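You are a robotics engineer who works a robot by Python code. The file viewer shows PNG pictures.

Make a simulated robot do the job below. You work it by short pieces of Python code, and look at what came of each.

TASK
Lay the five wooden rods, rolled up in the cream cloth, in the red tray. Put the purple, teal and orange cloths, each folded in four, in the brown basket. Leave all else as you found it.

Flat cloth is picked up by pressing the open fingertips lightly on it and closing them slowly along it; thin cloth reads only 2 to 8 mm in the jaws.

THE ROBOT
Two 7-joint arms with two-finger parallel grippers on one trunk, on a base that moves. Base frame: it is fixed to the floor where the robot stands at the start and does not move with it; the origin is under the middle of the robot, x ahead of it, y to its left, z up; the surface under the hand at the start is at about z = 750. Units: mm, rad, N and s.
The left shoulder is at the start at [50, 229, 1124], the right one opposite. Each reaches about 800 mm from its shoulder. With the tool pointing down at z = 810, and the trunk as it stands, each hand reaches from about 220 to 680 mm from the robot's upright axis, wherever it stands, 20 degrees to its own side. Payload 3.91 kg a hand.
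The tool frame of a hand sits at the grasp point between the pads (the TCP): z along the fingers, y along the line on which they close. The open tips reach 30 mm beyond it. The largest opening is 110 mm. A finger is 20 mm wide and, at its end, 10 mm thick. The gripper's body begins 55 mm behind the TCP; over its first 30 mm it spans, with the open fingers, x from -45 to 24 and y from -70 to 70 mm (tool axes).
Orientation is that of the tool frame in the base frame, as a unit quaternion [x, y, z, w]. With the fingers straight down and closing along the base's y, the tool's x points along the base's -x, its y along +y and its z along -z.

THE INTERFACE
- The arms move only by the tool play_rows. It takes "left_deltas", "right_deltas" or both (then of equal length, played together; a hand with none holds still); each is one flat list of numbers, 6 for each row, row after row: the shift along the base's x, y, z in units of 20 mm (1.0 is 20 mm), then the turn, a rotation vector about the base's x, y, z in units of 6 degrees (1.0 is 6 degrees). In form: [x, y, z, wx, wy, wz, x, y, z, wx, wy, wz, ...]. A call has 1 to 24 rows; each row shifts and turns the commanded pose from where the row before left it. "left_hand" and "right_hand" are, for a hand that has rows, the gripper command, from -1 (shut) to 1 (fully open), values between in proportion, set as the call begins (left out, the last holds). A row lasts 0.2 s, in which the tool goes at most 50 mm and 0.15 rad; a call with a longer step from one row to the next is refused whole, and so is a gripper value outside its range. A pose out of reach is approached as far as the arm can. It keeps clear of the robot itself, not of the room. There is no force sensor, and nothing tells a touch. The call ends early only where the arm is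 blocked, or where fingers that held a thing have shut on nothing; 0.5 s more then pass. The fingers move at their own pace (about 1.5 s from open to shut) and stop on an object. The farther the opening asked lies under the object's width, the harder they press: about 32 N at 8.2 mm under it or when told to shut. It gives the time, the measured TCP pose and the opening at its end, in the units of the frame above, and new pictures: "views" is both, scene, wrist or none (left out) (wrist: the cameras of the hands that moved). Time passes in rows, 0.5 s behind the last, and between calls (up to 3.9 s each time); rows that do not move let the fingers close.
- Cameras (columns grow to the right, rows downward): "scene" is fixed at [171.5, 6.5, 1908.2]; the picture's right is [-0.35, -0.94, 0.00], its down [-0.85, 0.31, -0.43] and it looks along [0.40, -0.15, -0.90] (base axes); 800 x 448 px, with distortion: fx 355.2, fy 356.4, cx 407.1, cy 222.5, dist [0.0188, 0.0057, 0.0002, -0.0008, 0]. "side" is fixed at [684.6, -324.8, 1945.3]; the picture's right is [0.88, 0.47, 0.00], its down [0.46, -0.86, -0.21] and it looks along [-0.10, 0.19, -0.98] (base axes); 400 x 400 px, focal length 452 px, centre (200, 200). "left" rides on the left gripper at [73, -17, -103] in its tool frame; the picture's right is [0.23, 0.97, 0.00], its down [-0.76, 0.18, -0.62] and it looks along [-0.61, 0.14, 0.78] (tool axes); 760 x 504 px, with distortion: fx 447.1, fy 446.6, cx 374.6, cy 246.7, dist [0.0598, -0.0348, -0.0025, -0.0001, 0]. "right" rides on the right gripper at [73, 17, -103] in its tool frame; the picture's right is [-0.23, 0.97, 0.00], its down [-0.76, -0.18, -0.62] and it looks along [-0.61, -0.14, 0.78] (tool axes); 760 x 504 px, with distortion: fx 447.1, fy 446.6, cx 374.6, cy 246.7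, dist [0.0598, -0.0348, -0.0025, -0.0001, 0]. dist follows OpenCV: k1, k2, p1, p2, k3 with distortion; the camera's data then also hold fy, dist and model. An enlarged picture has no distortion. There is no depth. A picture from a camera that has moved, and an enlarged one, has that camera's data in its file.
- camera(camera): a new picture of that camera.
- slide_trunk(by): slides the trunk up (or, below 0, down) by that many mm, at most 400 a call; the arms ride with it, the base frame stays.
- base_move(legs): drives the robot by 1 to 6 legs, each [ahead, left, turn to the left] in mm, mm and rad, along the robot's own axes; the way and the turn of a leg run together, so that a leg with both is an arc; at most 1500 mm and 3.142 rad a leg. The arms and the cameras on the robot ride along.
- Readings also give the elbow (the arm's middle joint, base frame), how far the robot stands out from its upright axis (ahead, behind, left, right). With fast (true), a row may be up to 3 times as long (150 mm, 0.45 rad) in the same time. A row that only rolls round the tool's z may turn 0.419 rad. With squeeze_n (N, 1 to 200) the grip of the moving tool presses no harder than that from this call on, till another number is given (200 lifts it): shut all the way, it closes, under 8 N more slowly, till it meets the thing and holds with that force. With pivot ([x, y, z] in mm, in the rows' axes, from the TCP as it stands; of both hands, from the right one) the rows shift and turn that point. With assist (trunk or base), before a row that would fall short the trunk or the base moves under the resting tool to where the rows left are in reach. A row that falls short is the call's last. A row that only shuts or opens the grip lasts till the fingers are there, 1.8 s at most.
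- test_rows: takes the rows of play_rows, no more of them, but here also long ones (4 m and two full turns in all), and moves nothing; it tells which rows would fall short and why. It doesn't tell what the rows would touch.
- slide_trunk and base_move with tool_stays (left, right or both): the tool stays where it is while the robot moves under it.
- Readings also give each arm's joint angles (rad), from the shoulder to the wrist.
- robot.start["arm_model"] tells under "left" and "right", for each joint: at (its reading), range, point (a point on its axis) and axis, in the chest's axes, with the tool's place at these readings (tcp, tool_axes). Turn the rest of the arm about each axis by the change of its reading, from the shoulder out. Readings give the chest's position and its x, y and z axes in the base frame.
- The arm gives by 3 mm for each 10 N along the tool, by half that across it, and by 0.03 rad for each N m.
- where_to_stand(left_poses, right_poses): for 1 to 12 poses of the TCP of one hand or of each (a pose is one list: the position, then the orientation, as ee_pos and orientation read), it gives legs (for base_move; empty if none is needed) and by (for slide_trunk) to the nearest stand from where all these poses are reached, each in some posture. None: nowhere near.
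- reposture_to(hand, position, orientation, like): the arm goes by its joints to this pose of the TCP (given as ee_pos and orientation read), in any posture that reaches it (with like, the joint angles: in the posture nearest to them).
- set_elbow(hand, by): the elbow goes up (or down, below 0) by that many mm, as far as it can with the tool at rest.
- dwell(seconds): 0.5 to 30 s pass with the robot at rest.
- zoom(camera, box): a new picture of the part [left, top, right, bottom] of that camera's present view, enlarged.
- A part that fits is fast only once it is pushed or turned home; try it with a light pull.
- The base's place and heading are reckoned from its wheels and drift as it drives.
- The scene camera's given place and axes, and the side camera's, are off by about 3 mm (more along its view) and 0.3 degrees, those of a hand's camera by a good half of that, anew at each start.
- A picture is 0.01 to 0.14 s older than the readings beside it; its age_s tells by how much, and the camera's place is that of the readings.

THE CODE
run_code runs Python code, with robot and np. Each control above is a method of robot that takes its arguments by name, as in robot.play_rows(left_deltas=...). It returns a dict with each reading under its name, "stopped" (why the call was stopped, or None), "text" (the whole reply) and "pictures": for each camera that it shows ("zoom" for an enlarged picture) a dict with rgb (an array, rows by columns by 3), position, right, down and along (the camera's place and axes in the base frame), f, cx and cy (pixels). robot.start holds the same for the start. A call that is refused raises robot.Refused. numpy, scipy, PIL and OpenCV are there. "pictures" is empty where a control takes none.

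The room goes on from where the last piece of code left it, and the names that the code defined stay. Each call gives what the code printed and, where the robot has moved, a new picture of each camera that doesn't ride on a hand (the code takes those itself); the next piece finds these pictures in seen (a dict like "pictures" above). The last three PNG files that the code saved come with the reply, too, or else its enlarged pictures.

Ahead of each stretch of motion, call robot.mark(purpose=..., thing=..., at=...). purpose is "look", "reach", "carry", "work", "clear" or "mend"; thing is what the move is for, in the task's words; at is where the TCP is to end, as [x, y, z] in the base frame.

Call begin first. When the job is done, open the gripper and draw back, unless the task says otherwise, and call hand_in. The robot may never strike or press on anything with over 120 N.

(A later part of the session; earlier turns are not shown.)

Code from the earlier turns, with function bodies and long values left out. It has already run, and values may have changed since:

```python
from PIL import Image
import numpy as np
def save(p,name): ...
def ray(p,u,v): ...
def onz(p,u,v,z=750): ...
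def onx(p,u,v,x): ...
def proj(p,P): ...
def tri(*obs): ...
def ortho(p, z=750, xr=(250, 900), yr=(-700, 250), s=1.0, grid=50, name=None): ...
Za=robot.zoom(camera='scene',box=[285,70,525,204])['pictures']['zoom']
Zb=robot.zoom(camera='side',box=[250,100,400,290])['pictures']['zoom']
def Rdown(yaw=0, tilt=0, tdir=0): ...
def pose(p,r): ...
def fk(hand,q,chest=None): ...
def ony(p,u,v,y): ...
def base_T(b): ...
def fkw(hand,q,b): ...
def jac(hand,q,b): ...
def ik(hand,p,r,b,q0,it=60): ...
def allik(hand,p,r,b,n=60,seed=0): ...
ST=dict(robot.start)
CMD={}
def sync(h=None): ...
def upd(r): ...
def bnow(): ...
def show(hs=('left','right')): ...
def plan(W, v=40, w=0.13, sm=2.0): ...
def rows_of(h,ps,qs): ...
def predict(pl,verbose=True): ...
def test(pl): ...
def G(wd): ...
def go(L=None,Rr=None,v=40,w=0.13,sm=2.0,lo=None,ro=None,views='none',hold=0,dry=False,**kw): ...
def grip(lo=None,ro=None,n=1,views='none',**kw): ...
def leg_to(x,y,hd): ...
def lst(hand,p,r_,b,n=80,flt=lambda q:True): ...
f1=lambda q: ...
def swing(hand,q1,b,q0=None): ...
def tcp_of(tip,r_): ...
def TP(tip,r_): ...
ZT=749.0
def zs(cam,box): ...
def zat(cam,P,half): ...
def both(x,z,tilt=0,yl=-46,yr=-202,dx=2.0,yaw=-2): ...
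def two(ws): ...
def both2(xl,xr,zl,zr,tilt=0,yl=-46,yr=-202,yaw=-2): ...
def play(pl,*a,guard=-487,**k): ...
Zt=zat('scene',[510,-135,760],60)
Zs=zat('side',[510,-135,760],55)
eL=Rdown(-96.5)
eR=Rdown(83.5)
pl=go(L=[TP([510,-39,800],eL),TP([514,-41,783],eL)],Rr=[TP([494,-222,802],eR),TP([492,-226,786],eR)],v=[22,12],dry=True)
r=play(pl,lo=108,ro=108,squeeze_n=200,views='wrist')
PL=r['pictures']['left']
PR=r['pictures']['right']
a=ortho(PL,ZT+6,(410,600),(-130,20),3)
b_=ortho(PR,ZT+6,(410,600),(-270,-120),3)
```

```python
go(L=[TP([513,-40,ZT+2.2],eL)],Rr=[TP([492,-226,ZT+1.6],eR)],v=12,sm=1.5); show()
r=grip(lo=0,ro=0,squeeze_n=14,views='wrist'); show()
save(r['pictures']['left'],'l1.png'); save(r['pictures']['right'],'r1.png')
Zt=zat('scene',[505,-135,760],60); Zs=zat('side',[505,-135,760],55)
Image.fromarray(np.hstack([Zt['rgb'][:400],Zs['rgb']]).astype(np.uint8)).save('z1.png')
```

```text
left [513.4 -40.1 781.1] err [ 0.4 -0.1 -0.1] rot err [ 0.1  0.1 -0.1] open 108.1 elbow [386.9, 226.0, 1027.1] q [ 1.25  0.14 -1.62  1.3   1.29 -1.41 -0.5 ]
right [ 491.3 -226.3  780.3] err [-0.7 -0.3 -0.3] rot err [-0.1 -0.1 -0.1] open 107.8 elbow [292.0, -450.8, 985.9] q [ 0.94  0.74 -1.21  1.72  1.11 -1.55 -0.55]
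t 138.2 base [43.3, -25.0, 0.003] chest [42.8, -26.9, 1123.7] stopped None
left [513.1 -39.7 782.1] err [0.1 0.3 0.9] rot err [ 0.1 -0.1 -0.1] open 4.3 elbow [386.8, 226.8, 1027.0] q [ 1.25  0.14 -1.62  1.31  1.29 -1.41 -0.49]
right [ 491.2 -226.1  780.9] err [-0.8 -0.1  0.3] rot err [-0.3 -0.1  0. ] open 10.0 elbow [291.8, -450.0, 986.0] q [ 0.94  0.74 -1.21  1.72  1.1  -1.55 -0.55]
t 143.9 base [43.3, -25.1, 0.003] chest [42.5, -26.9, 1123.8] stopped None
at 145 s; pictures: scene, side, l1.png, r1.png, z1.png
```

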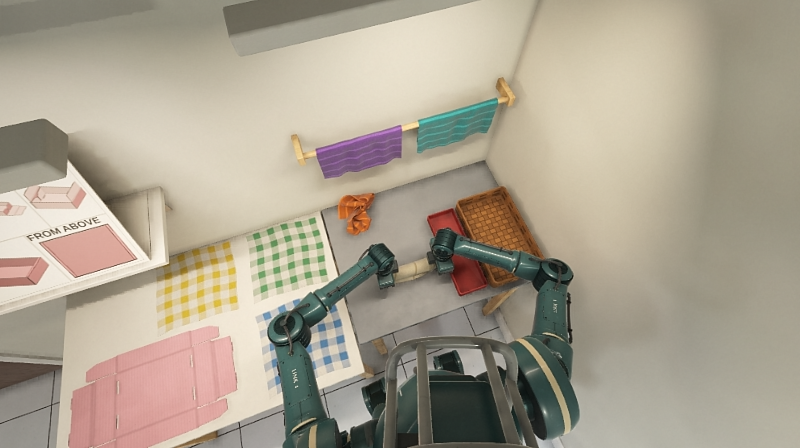

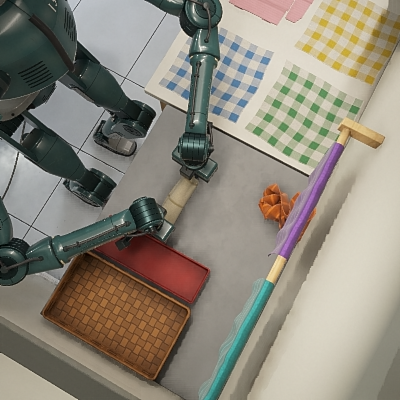

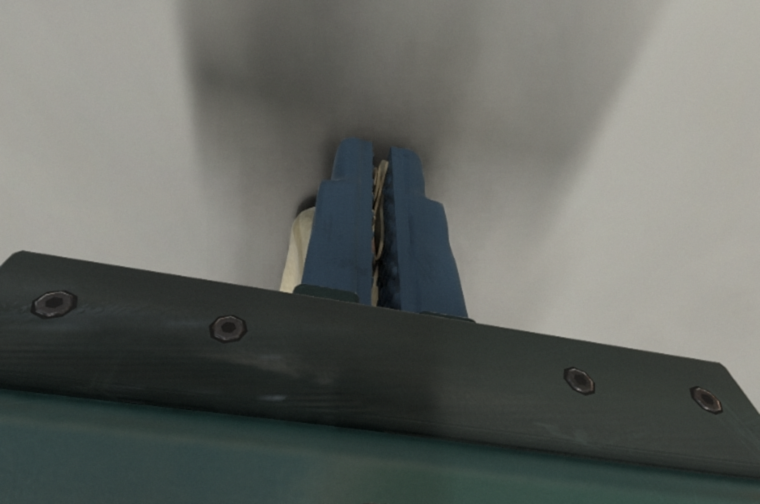

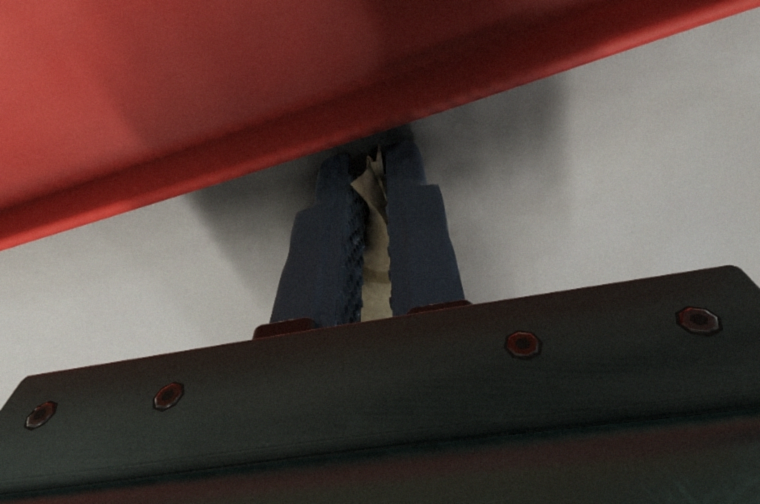

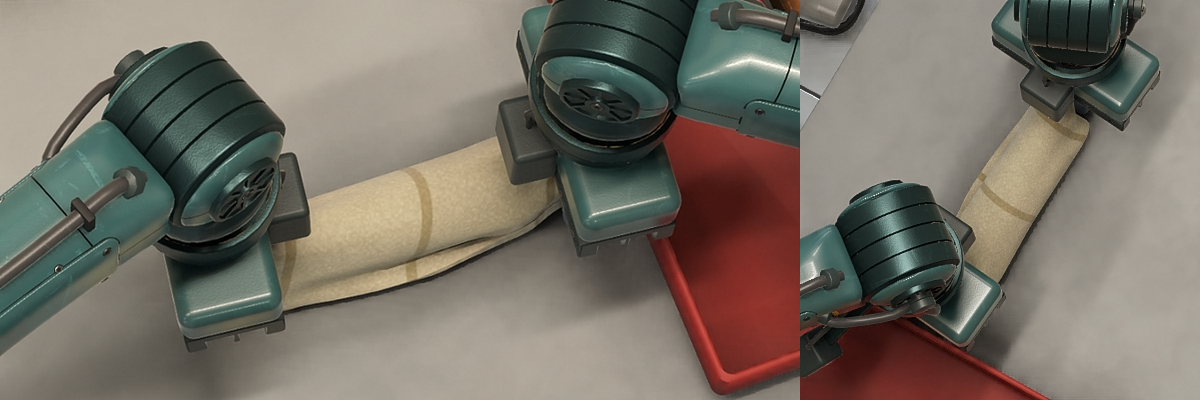

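```python
robot.mark(purpose='carry',thing='roll of rods into the red tray',at=[510,-299,786])
grip(lo=0,ro=0,squeeze_n=30); show()
r=go(L=[TP([513,-41.5,ZT+16],eL)],Rr=[TP([492,-225,ZT+15.5],eR)],v=5,sm=1.5,views='wrist'); show()
save(r['pictures']['left'],'l1.png'); save(r['pictures']['right'],'r1.png')
Zt=zat('scene',[505,-135,770],60); Zs=zat('side',[505,-135,770],55)
Image.fromarray(np.hstack([Zt['rgb'][:400],Zs['rgb']]).astype(np.uint8)).save('z1.png')
```

```text
left [512.8 -39.1 781.9] err [-0.2  0.9  0.7] rot err [-0.  -0.2 -0.1] open 4.2 elbow [386.0, 228.2, 1027.0] q [ 1.25  0.15 -1.62  1.31  1.29 -1.4  -0.49]
right [ 491.7 -226.4  781.4] err [-0.3 -0.4  0.8] rot err [0.2 0.1 0. ] open 7.8 elbow [291.8, -451.1, 987.0] q [ 0.94  0.74 -1.21  1.72  1.11 -1.55 -0.56]
t 145.1 base [43.3, -25.0, 0.003] chest [42.6, -26.8, 1123.7] stopped None
left [513.1 -39.3 794. ] err [ 0.1  2.2 -1. ] rot err [ 0.3 -0.  -0.1] open 4.2 elbow [389.0, 229.0, 1036.1] q [ 1.29  0.15 -1.62  1.33  1.31 -1.42 -0.48]
right [ 491.8 -225.9  794.4] err [-0.2 -0.9 -0.1] rot err [-0.2  0.2 -0.1] open 7.8 elbow [294.0, -451.1, 991.0] q [ 0.96  0.74 -1.2   1.74  1.13 -1.58 -0.54]
t 146.7 base [43.3, -25.0, 0.003] chest [42.8, -26.8, 1123.7] stopped None
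at 148 s; pictures: scene, side, l1.png, r1.png, z1.png
```

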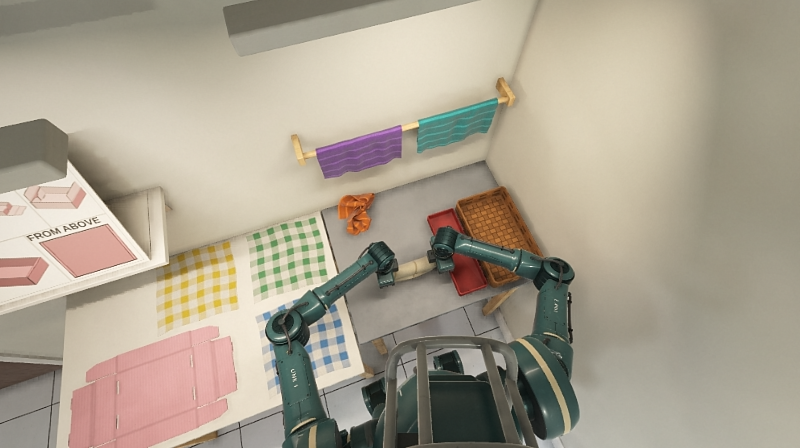

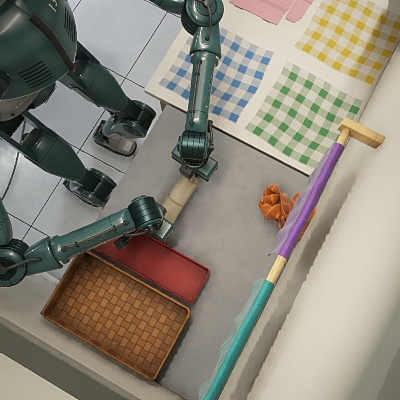

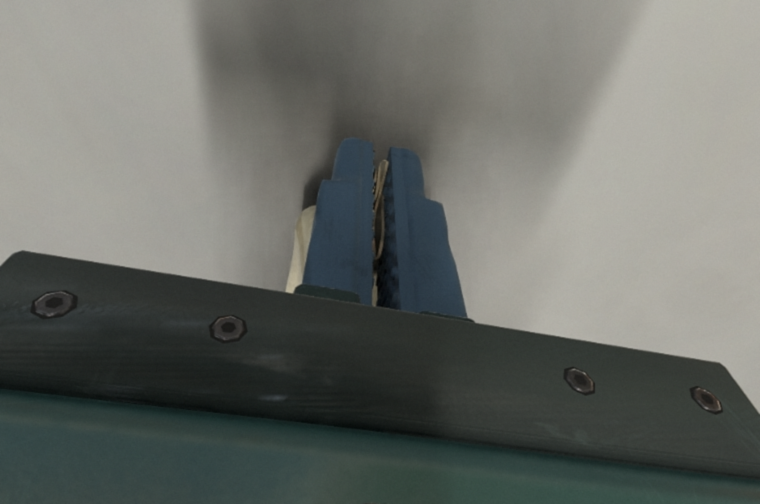

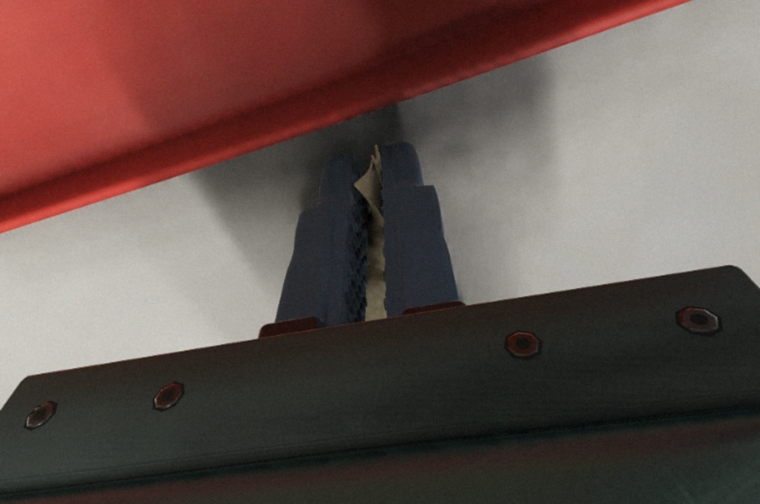

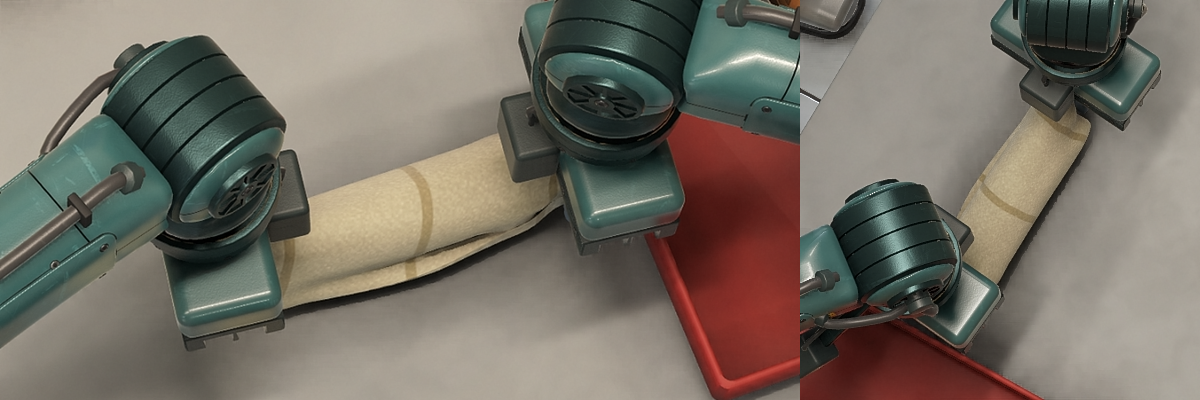

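```python
def rig(c,az,z,tl=0,tr=0,Lh=187.5):
    d=np.array([np.cos(np.radians(az)),np.sin(np.radians(az)),0]); c=np.array([c[0],c[1],z])
    return TP(c-d*Lh/2,Rdown(az,tl,az-90)),TP(c+d*Lh/2,Rdown(az+180,tr,az-90))
ws=[rig((502.5,-132.6),-96.5,ZT+46)]
for s in np.linspace(0,1,9)[1:]:
    ws.append(rig((502.5+4.5*s+10*np.sin(np.pi*s),-132.6-(292-132.6)*s),-96.5*(1-s),ZT+50+4*min(1,3*s),15*s,0))
pl=go(**two(ws),v=[12]+[24]*8,w=.11,sm=2,dry=True)
def armgap(pl):
    b=bnow(); q={h:np.array(ST[h+'_joint angles']) for h in ('left','right')}; out=[]
    for k in range(len(next(iter(pl.values()))[0])):
        S={}
        for h in q:
            if h in pl: q[h],e,pts=ik(h,pl[h][0][k],pl[h][1][k],b,q[h])
            t,Rt,pts,_=fkw(h,q[h],b)
            S[h]=np.vstack([np.linspace(pts[1],pts[3],10),np.linspace(pts[3],pts[5],14),np.linspace(pts[5],t-Rt[:,2]*70,6)])
        out.append(np.linalg.norm(S['left'][:,None]-S['right'][None],axis=-1).min())
    return np.round(out)
print(armgap(pl))
d=[np.linalg.norm((pl['left'][0][k]+30*pl['left'][1][k].apply([0,0,1]))-(pl['right'][0][k]+30*pl['right'][1][k].apply([0,0,1]))) for k in range(len(pl['left'][0]))]; print(np.round(d,1))
```

```text
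pred left rows 21 q [ 1.24 -0.4  -1.57  1.04  1.28 -1.26  1.44] elbow [ 356.   63. 1035.] min y 63.0 max err 0.01
pred right rows 21 q [ 1.21  0.66 -1.29  1.25  1.29 -1.53 -2.59] elbow [ 335. -431. 1039.] min y -456.0 max err 0.0
test: every row is in reach
[185. 186. 187. 187. 187. 187. 187. 187. 187. 187. 187. 187. 187. 185. 180. 173. 166. 157. 148. 140. 141.]
[185.  185.7 186.7 186.7 186.5 186.5 186.5 186.5 186.5 186.5 186.5 186.5 186.5 186.5 186.5 186.5 186.5 186.5 186.5 187.  187.5]
at 152 s; pictures: scene, side
```

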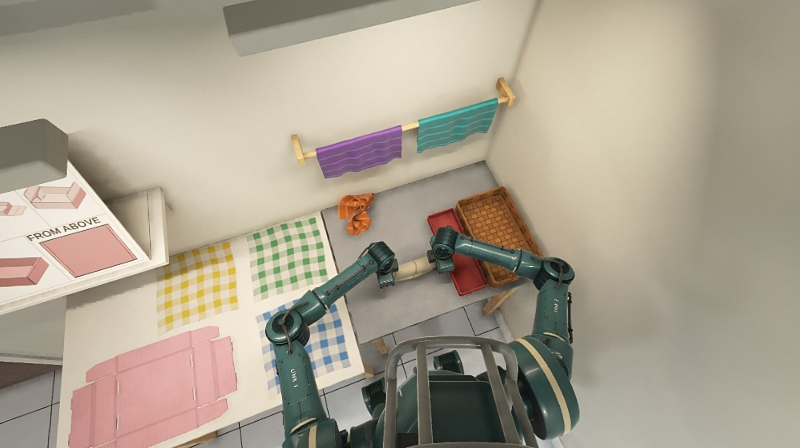

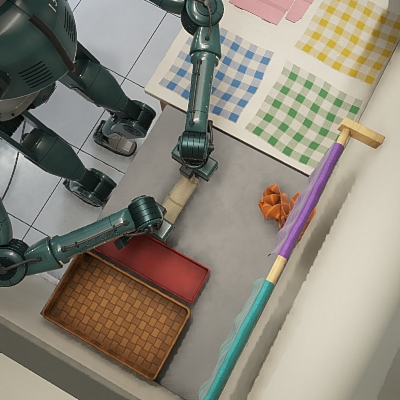

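```python
ws=[rig((502.5,-132.6),-96.5,ZT+46,Lh=188)]
for s in np.linspace(0,1,9)[1:]:
    ws.append(rig((502.5+6.5*s+10*np.sin(np.pi*s),-132.6-(294-132.6)*s),-96.5*(1-s),ZT+50+4*min(1,3*s),18*s,3*s,Lh=188.3))
r=go(**two(ws),v=[12]+[24]*8,w=.11,sm=2,views='wrist'); show()
PL=r['pictures']['left']; PR=r['pictures']['right']
save(PL,'l1.png'); save(PR,'r1.png')
Zt=zat('scene',[510,-295,790],80); Zs=zat('side',[510,-295,790],70)
Image.fromarray(np.hstack([Zt['rgb'][:400],Zs['rgb']]).astype(np.uint8)).save('z1.png')
```

```text
left [ 414.7 -284.9  831.2] err [-0.2 -0.2 -0.3] rot err [0.1 0.1 0.1] open 3.9 elbow [349.0, 67.0, 1012.0] q [ 1.15 -0.39 -1.47  1.05  1.16 -1.29  1.4 ]
right [ 603.5 -292.5  833. ] err [ 0.4 -0.1  0. ] rot err [ 0.3 -0.1 -0.1] open 5.4 elbow [339.1, -426.2, 1041.0] q [ 1.23  0.64 -1.31  1.23  1.25 -1.55 -2.58]
t 159.9 base [43.3, -25.0, 0.003] chest [42.8, -26.8, 1123.7] stopped None
at 161 s; pictures: scene, side, l1.png, r1.png, z1.png
```

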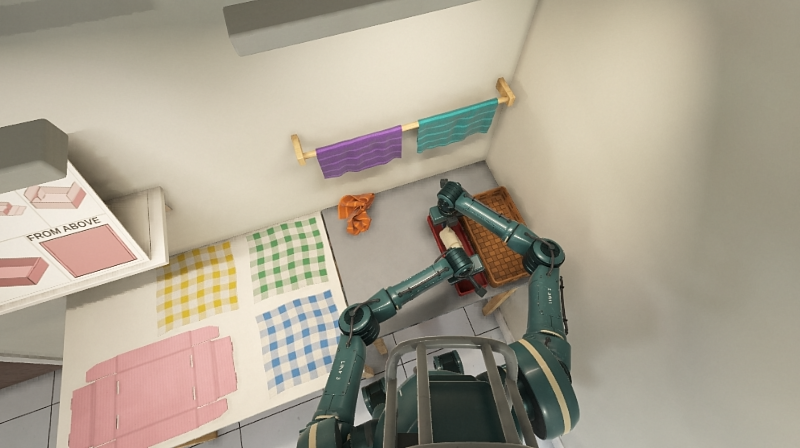

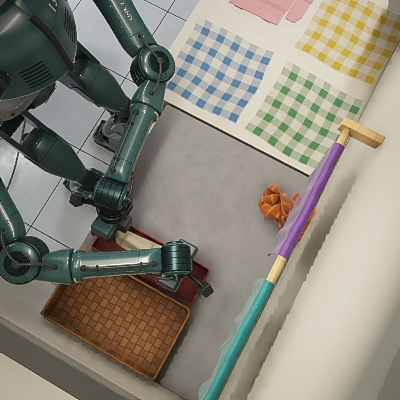

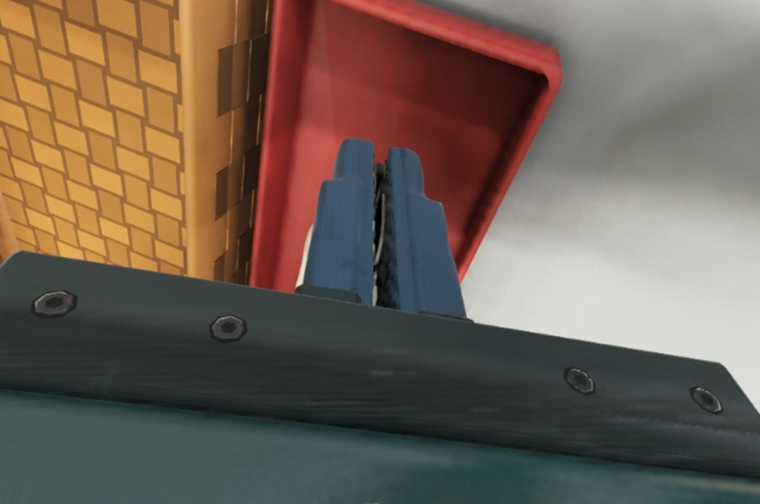

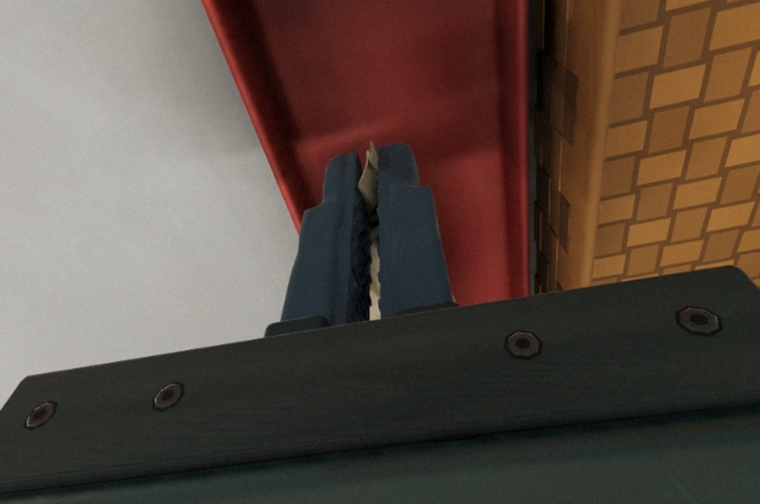

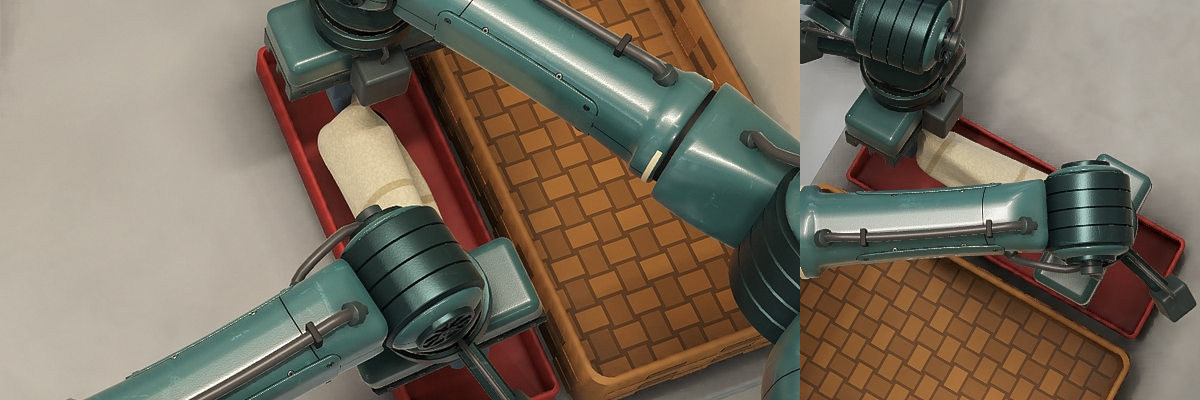

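```python
print('L cam rims',onz(PL,500,190,776),onz(PL,262,190,776),onz(PL,440,15,776))
print('R cam rims',onz(PR,262,130,776),onz(PR,522,130,776))
ws=[rig((510,-294),0,ZT+24,18,3,188.3),rig((510,-302),0,ZT+8.5,18,3,188.3)]
ws[-1]=(ws[-1][0],(ws[-1][1][0]+[0,0,-2],ws[-1][1][1]))
r=go(**two(ws),v=[14,6],sm=1.5,views='wrist'); show()
save(r['pictures']['left'],'l1.png'); save(r['pictures']['right'],'r1.png')
```

```text
L cam rims [ 416.28 -252.63  776.  ] [ 455.7  -347.85  776.  ] [ 367.79 -292.84  776.  ]
R cam rims [ 617.11 -256.32  776.  ] [ 592.43 -351.55  776.  ]
left [ 415.5 -287.   796.7] err [-0.4  5.7 10.7] rot err [ 0.1  0.1 -0. ] open 3.9 elbow [341.0, 62.1, 1001.1] q [ 1.11 -0.4  -1.52  0.97  1.15 -1.22  1.36]
right [ 604.9 -296.8  792.2] err [0.8 3.6 6.7] rot err [ 0.3 -0.1 -0.1] open 5.2 elbow [337.9, -419.9, 1024.0] q [ 1.17  0.62 -1.32  1.16  1.23 -1.47 -2.61]
t 165.4 base [43.3, -25.0, 0.003] chest [42.8, -26.9, 1123.2] stopped None
at 166 s; pictures: scene, side, l1.png, r1.png
```

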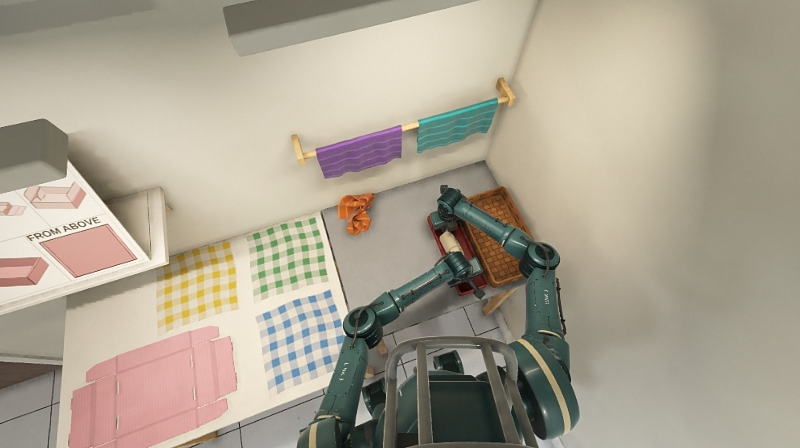

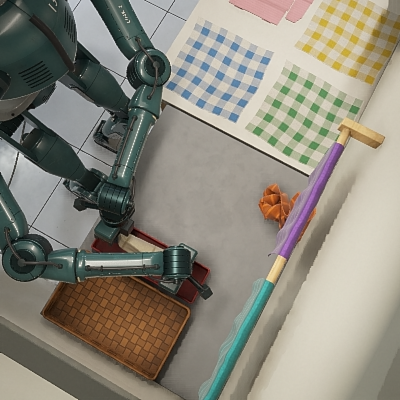

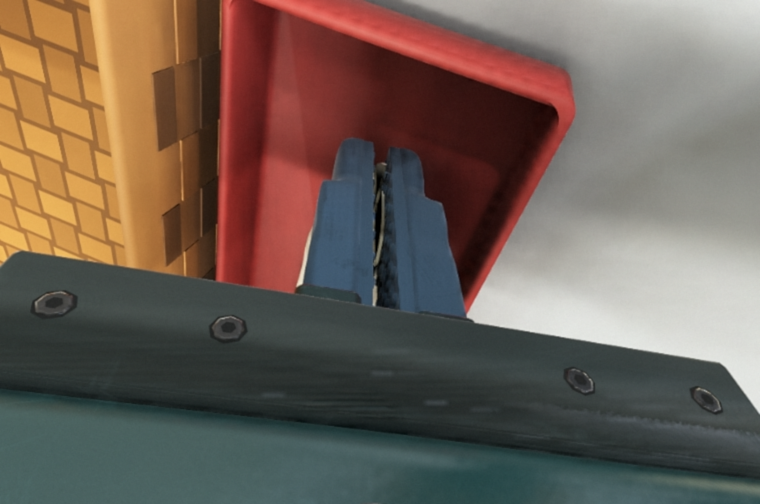

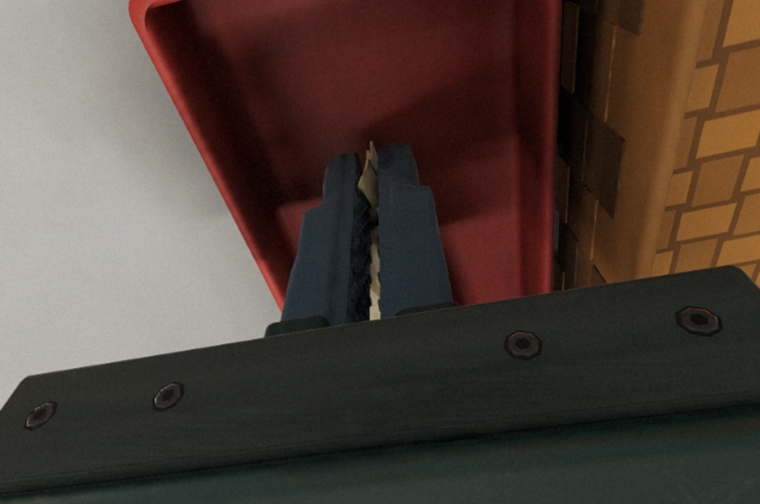

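```python
robot.mark(purpose='clear',thing='roll of rods in the red tray',at=[520,-270,860])
pL=np.array(ST['left_ee_pos']); pR=np.array(ST['right_ee_pos'])
go(L=[(pL+[0,0,0.5],None)],Rr=[(pR+[0,0,0.5],None)],v=8,sm=1); show()
r=grip(lo=30,ro=30,squeeze_n=200,views='wrist'); show()
save(r['pictures']['left'],'l1.png'); save(r['pictures']['right'],'r1.png')
```

```text
left [ 415.6 -281.2  807.6] err [ 0.1  5.8 10.4] rot err [ 0.1  0.1 -0. ] open 3.9 elbow [346.9, 70.0, 1003.0] q [ 1.13 -0.38 -1.51  1.03  1.16 -1.24  1.39]
right [ 604.7 -293.5  798.7] err [-0.2  3.3  6. ] rot err [ 0.3 -0.1 -0.1] open 5.2 elbow [338.9, -420.1, 1027.0] q [ 1.18  0.62 -1.32  1.18  1.23 -1.49 -2.6 ]
t 166.8 base [43.3, -25.0, 0.003] chest [42.8, -26.8, 1123.2] stopped None
left [ 415.6 -281.2  807.6] err [ 0.1  5.8 10.4] rot err [ 0.1  0.1 -0. ] open 29.8 elbow [346.9, 70.0, 1003.0] q [ 1.13 -0.38 -1.51  1.03  1.16 -1.24  1.39]
right [ 604.7 -293.5  798.7] err [-0.2  3.3  6. ] rot err [ 0.3 -0.1 -0.1] open 30.3 elbow [339.1, -419.0, 1027.0] q [ 1.18  0.62 -1.32  1.18  1.23 -1.49 -2.6 ]
t 172.0 base [43.3, -25.0, 0.003] chest [42.8, -26.8, 1123.2] stopped None
at 172 s; pictures: scene, side, l1.png, r1.png
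```

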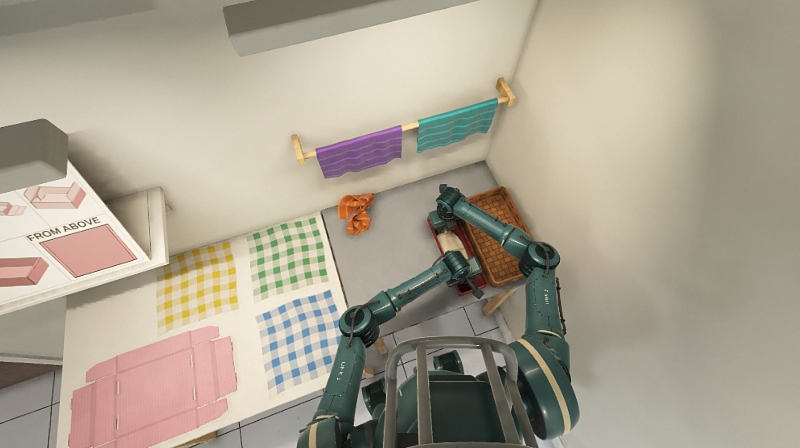

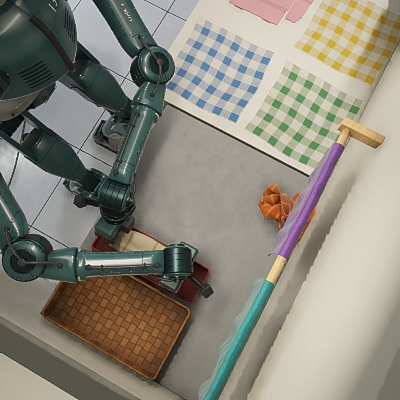

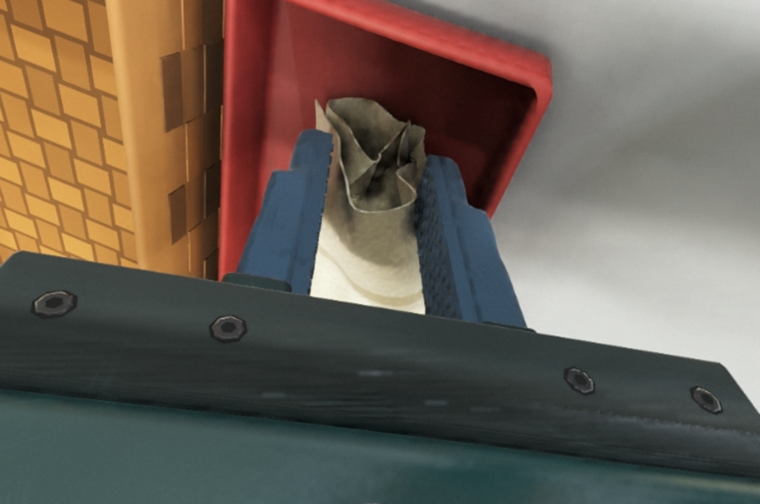

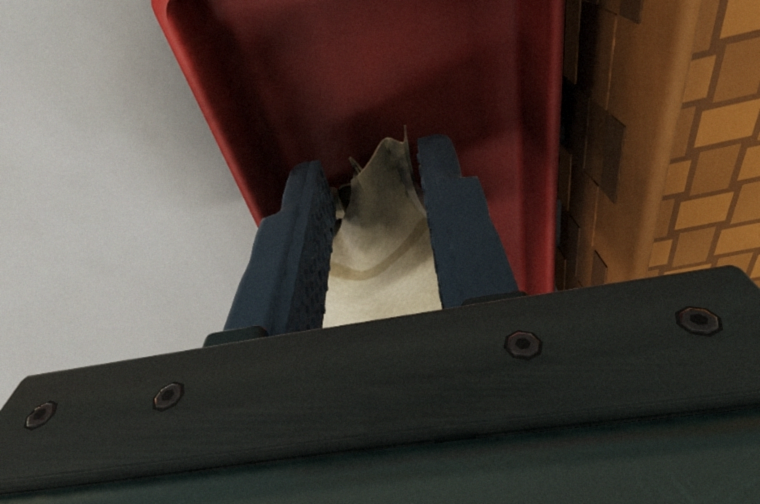

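```python
sync()
_play2=play
def play(pl,*a,**k):
    r=_play2(pl,*a,**k)
    for h in pl:
        e=np.array(ST[h+'_ee_pos'])-CMD[h][0]
        if np.linalg.norm(e)>3.5: print('!! large offset',h,e.round(1))
    return r
pL,qL=CMD['left']; pR,qR=CMD['right']
r=go(L=[(pL+[-8,10,36],None),TP([420,-215,850],Rdown(-20,15,-80))],Rr=[(pR+[8,0,36],None),TP([610,-280,850],Rdown(165,8,0))],v=[14,25],lo=44,ro=44,views='wrist'); show()
save(r['pictures']['left'],'l1.png'); save(r['pictures']['right'],'r1.png')
gL=Rdown(-90,130,0); gR=Rdown(90,130,0)
pl=go(L=[TP([540,-40,900],Rdown(-70,45,-10)),TP([660,22,950],Rdown(-90,90,0)),TP([712,24,995],gL)],
      Rr=[TP([640,-230,890],Rdown(115,45,0)),TP([680,-185,945],Rdown(90,90,0)),TP([712,-181,995],gR)],v=45,w=.145,sm=1.5,dry=True)
print(armgap(pl))
```

```text
left [ 418.5 -206.5  879.1] err [-0.2  0.9  0.1] rot err [-0.2 -0.3  0.1] open 43.9 elbow [385.1, 142.2, 1039.0] q [ 1.28 -0.13 -1.47  1.45  1.22 -1.4   1.21]
right [ 606.3 -281.1  879.8] err [ 0.5 -1.1  0.1] rot err [-0.  -0.1  0.4] open 44.2 elbow [328.9, -446.0, 1054.0] q [ 1.25  0.72 -1.25  1.41  1.24 -1.52 -2.24]
t 174.1 base [43.3, -25.1, 0.003] chest [42.8, -27.1, 1124.4] stopped None
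pred left rows 21 q [ 1.4  -0.   -2.39  0.99 -0.55 -1.69  0.96] elbow [ 396.  188. 1058.] min y 144.0 max err 0.0
pred right rows 21 q [ 0.74  0.36 -1.03  1.17 -1.76 -1.04  0.8 ] elbow [ 301. -349.  913.] min y -469.0 max err 0.0
test: every row is in reach
[191. 195. 194. 193. 194. 197. 200. 205. 210. 210. 209. 208. 208. 207. 207. 207. 207. 206. 206. 205. 205.]
at 174 s; pictures: scene, side, l1.png, r1.png
```

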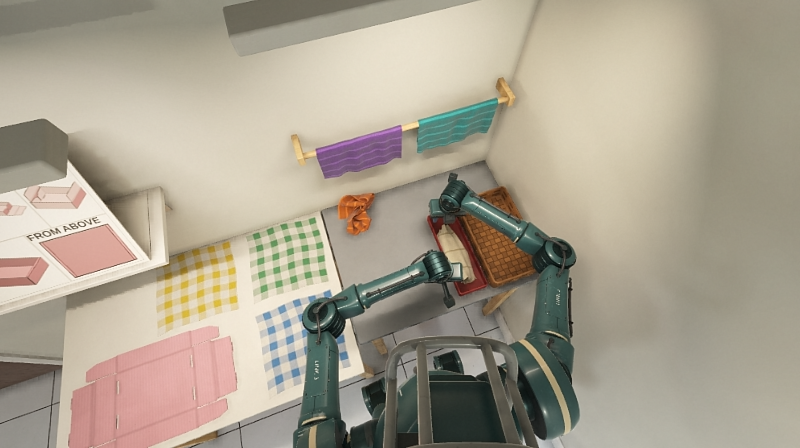

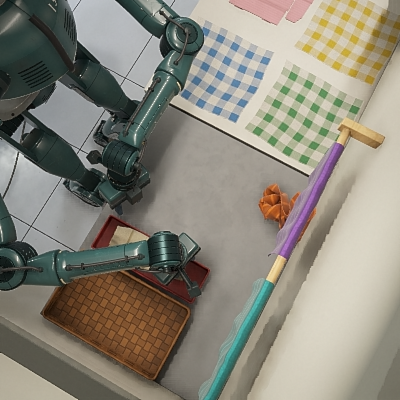

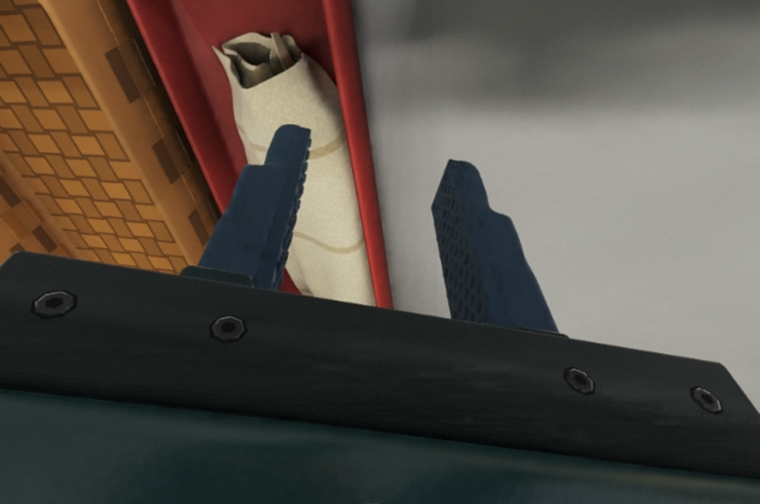

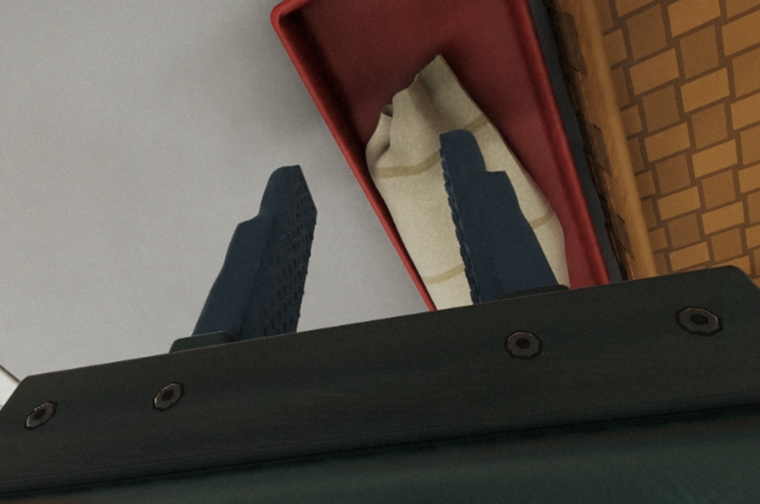

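```python
def qpath(pl,h):
    b=bnow(); q=np.array(ST[h+'_joint angles']); out=[q]
    for p_,r_ in zip(*pl[h]): q,e,pts=ik(h,p_,r_,b,q); out.append(q)
    return np.array(out)
for h in ('left','right'):
    Q=qpath(pl,h); print(h,'max step',np.abs(np.diff(Q,axis=0)).max(0).round(2),'min|j6|',np.abs(Q[:,5]).min().round(2))
robot.mark(purpose='reach',thing='purple cloth: hem corners on the rail',at=[747,-80,1025])
r=play(pl,views='wrist'); show()
PL=r['pictures']['left']; PR=r['pictures']['right']
save(PL,'l1.png'); save(PR,'r1.png')
Zt=zat('scene',[515,-295,770],80); Zs=zat('side',[515,-295,770],65)
Image.fromarray(np.hstack([Zt['rgb'][:400],Zs['rgb']]).astype(np.uint8)).save('z1.png')
```

```text
left max step [0.06 0.06 0.07 0.18 0.13 0.05 0.07] min|j6| 1.36
right max step [0.06 0.06 0.04 0.15 0.27 0.1  0.22] min|j6| 0.84
left [688.9  24.5 975.3] err [-0.1  0.5 -0.4] rot err [ 0.   0.1 -0.1] open 43.9 elbow [390.1, 211.1, 1033.0] q [ 1.31  0.08 -2.16  1.   -0.79 -1.61  0.86]
right [ 689.4 -180.7  976.1] err [0.4 0.3 0.4] rot err [-0.2  0.2 -0.2] open 44.2 elbow [303.9, -352.0, 916.1] q [ 0.76  0.37 -1.06  1.18 -1.73 -1.06  0.79]
t 178.8 base [43.3, -25.0, 0.003] chest [42.7, -26.9, 1123.1] stopped None
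at 179 s; pictures: scene, side, l1.png, r1.png, z1.png
```

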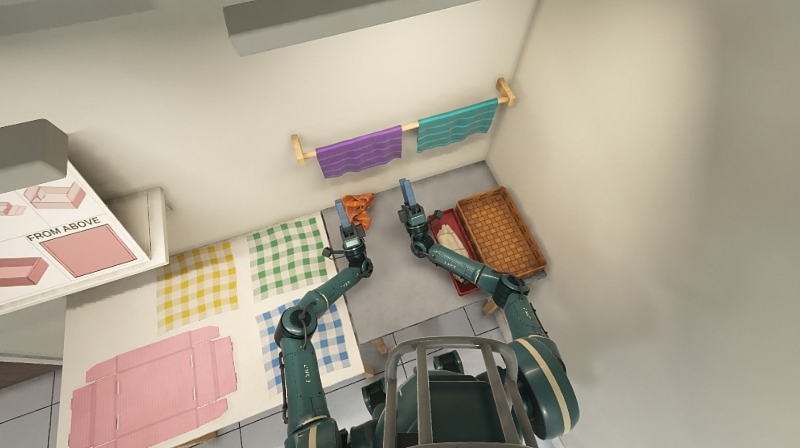

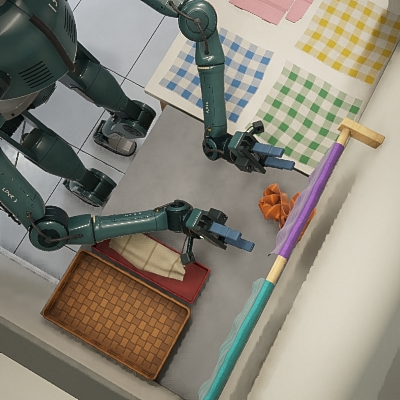

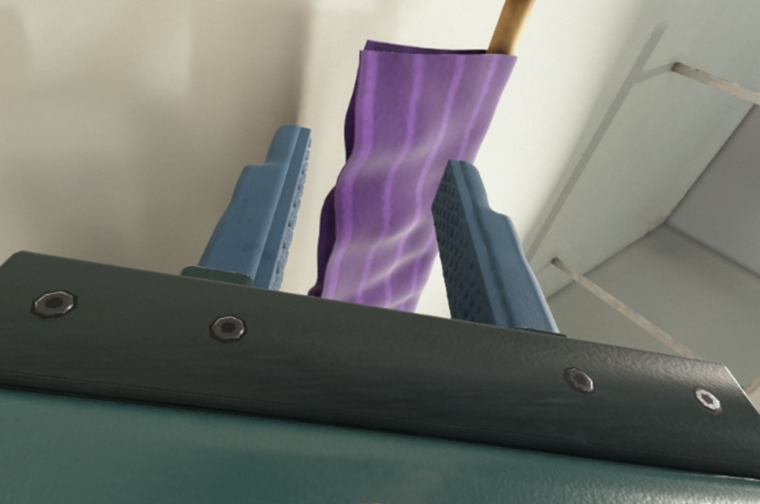

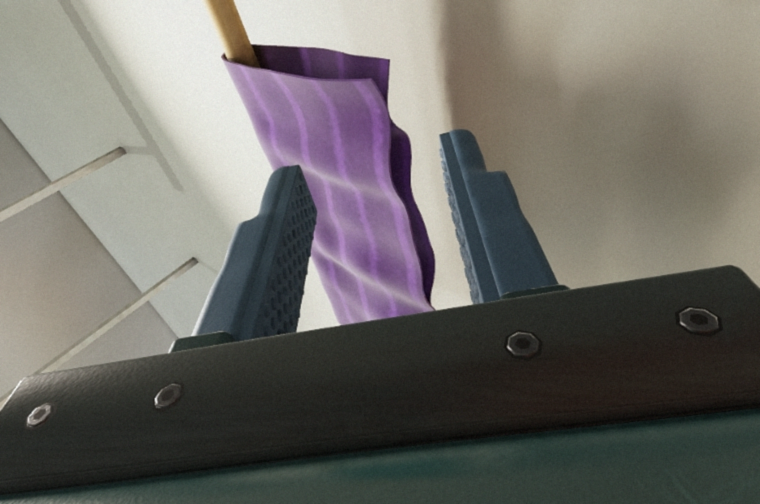

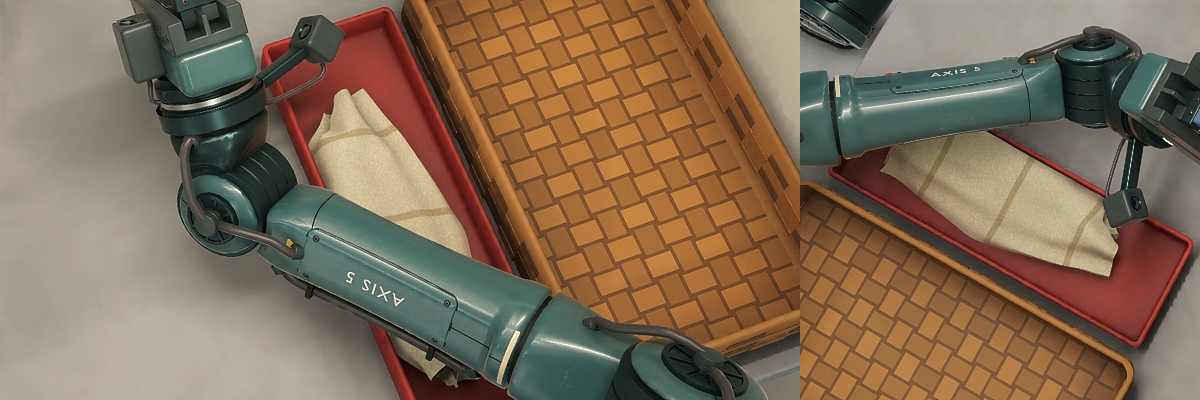

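```python
print('left front',tri((PL,360,51),(Za,132,361)))
print('right front',tri((PR,374,79),(Za,387,292)),tri((PR,374,79),(Zb,122,327)))
print('left rail',tri((PL,503,54),(Za,103,273)),'right rail',tri((PR,240,63),(Za,388,194)))
for y in (34,38,42): print(y,ony(PL,360,51,y).round(0),ony(PL,367,40,y).round(0),ony(PL,517,56,y).round(0))
for y in (-196,-200,-204): print(y,ony(PR,374,79,y).round(0),ony(PR,389,59,y).round(0),ony(PR,222,54,y).round(0))
ZL=zs('left',[280,20,550,200]); ZR=zs('right',[200,20,470,200]); save(ZL,'zl.png'); save(ZR,'zr.png')
Zp=zat('side',[775,-80,1080],75); save(Zp,'z1.png')
```

```text
left front (array([ 773.9,   38.6, 1032.4]), [0.5, 0.5])
right front (array([ 763.2, -192.3, 1035.1]), [0.9, 0.9]) (array([ 765.3, -187.6, 1038.5]), [2.6, 2.6])
left rail (array([ 779.1,   34.8, 1149.9]), [0.1, 0.1]) right rail (array([ 773.5, -195.5, 1151.4]), [4.1, 4.1])
34 [ 788.   34. 1045.] [ 803.   34. 1061.] [ 778.   34. 1164.]
38 [ 777.   38. 1035.] [ 791.   38. 1051.] [ 768.   38. 1147.]
42 [ 766.   42. 1026.] [ 779.   42. 1040.] [ 758.   42. 1129.]
-196 [ 753. -196. 1025.] [ 773. -196. 1033.] [ 775. -196. 1168.]
-200 [ 744. -200. 1016.] [ 763. -200. 1024.] [ 764. -200. 1150.]
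-204 [ 735. -204. 1008.] [ 753. -204. 1015.] [ 754. -204. 1131.]
at 179 s; pictures: zl.png, zr.png, z1.png
```

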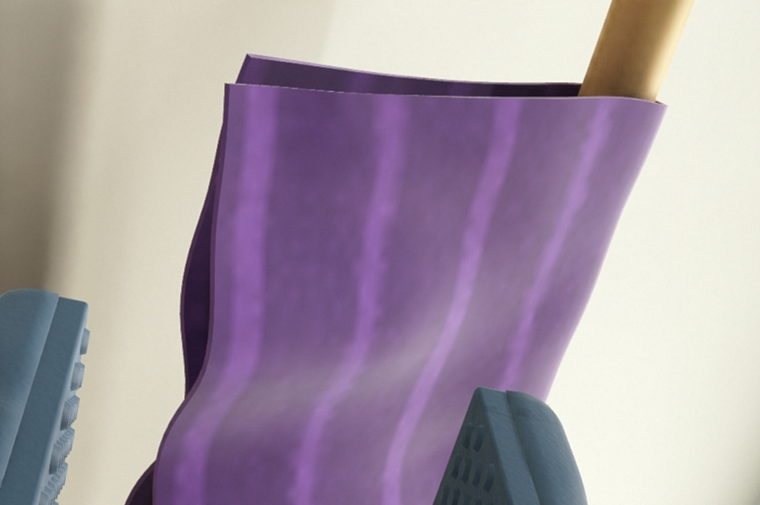

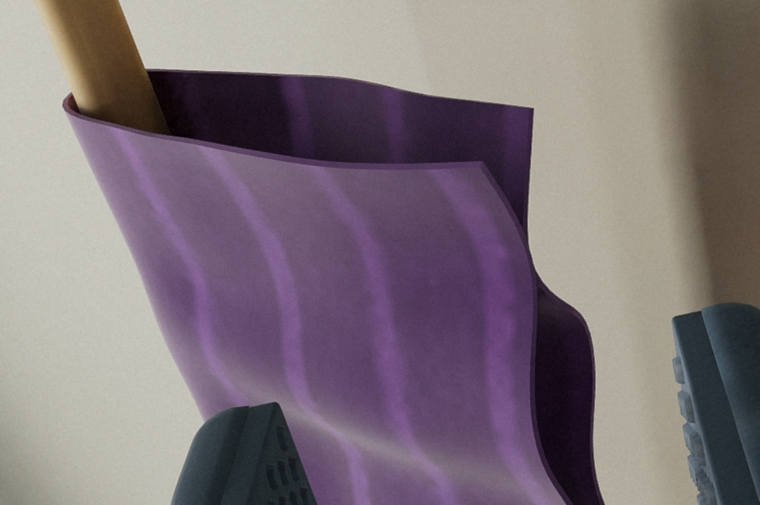

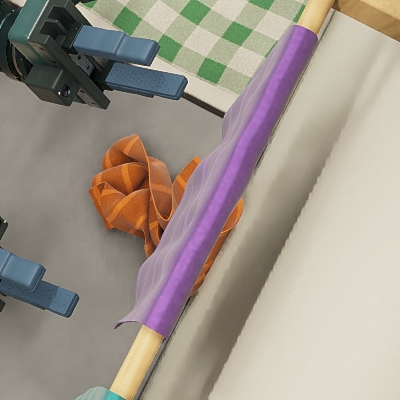

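```python
print('L front',[onz(ZL,u,v,1032.5).round(0) for u,v in [(224,84),(221,150),(212,250),(205,350),(180,412),(155,470)]])
print('L back',[onz(ZL,u,v,1049).round(0) for u,v in [(247,54),(213,160),(186,260),(183,350)]])
print('R front',[onz(ZR,u,v,1035).round(0) for u,v in [(483,161),(510,205),(531,260),(537,320),(535,410),(555,470)]])
for zz in (1042,1050): print('R back',[onz(ZR,u,v,zz).round(0) for u,v in [(533,108),(530,180),(530,255),(580,310),(593,400)]])
```

```text
L front [array([ 775.,   39., 1032.]), array([ 772.,   30., 1032.]), array([ 769.,   14., 1032.]), array([ 766.,   -2., 1032.]), array([ 769.,  -16., 1032.]), array([ 772.,  -31., 1032.])]
L back [array([ 789.,   39., 1049.]), array([ 792.,   19., 1049.]), array([ 794.,   -0., 1049.]), array([ 789.,  -17., 1049.])]
R front [array([ 762., -192., 1035.]), array([ 766., -184., 1035.]), array([ 768., -173., 1035.]), array([ 766., -163., 1035.]), array([ 761., -149., 1035.]), array([ 762., -136., 1035.])]
R back [array([ 784., -192., 1042.]), array([ 779., -182., 1042.]), array([ 775., -170., 1042.]), array([ 785., -155., 1042.]), array([ 784., -137., 1042.])]
R back [array([ 793., -189., 1050.]), array([ 788., -178., 1050.]), array([ 784., -165., 1050.]), array([ 794., -149., 1050.]), array([ 793., -130., 1050.])]
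at 179 s; pictures: none, as the robot has not moved
```

```python
r=go(L=[TP([770,25,1048.5],gL)],Rr=[TP([764.5,-179,1051],gR)],v=18,sm=2,views='wrist'); show()
a=np.hstack([r['pictures']['left']['rgb'][:330,150:650],r['pictures']['right']['rgb'][:330,150:650]])
r=grip(lo=0,ro=0,squeeze_n=25,views='wrist'); show()
b_=np.hstack([r['pictures']['left']['rgb'][:330,150:650],r['pictures']['right']['rgb'][:330,150:650]])
Image.fromarray(np.vstack([a,b_]).astype(np.uint8)).save('w.png')
```

```text
left [ 746.7   25.8 1029.9] err [-0.3  0.8  0.7] rot err [ 0.1  0.3 -0. ] open 43.9 elbow [395.0, 192.0, 1052.0] q [ 1.37  0.02 -2.1   0.78 -0.76 -1.39  0.92]
right [ 742.1 -178.9 1032.2] err [0.6 0.1 0.5] rot err [-0.2  0.2 -0.1] open 44.2 elbow [339.0, -330.1, 948.9] q [ 0.92  0.3  -1.04  1.02 -1.7  -0.95  0.82]
t 180.6 base [43.3, -25.0, 0.003] chest [42.8, -26.9, 1123.1] stopped None
left [ 746.7   25.7 1029.8] err [-0.3  0.7  0.6] rot err [ 0.   0.3 -0.1] open 1.9 elbow [395.0, 192.0, 1052.0] q [ 1.37  0.02 -2.1   0.78 -0.76 -1.39  0.92]
right [ 742.  -178.9 1032.1] err [0.5 0.1 0.4] rot err [-0.2  0.2 -0.1] open 1.8 elbow [339.0, -330.9, 949.0] q [ 0.92  0.3  -1.04  1.02 -1.7  -0.95  0.82]
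t 182.3 base [43.3, -25.0, 0.003] chest [42.8, -26.9, 1123.1] stopped None
at 183 s; pictures: scene, side, w.png
```

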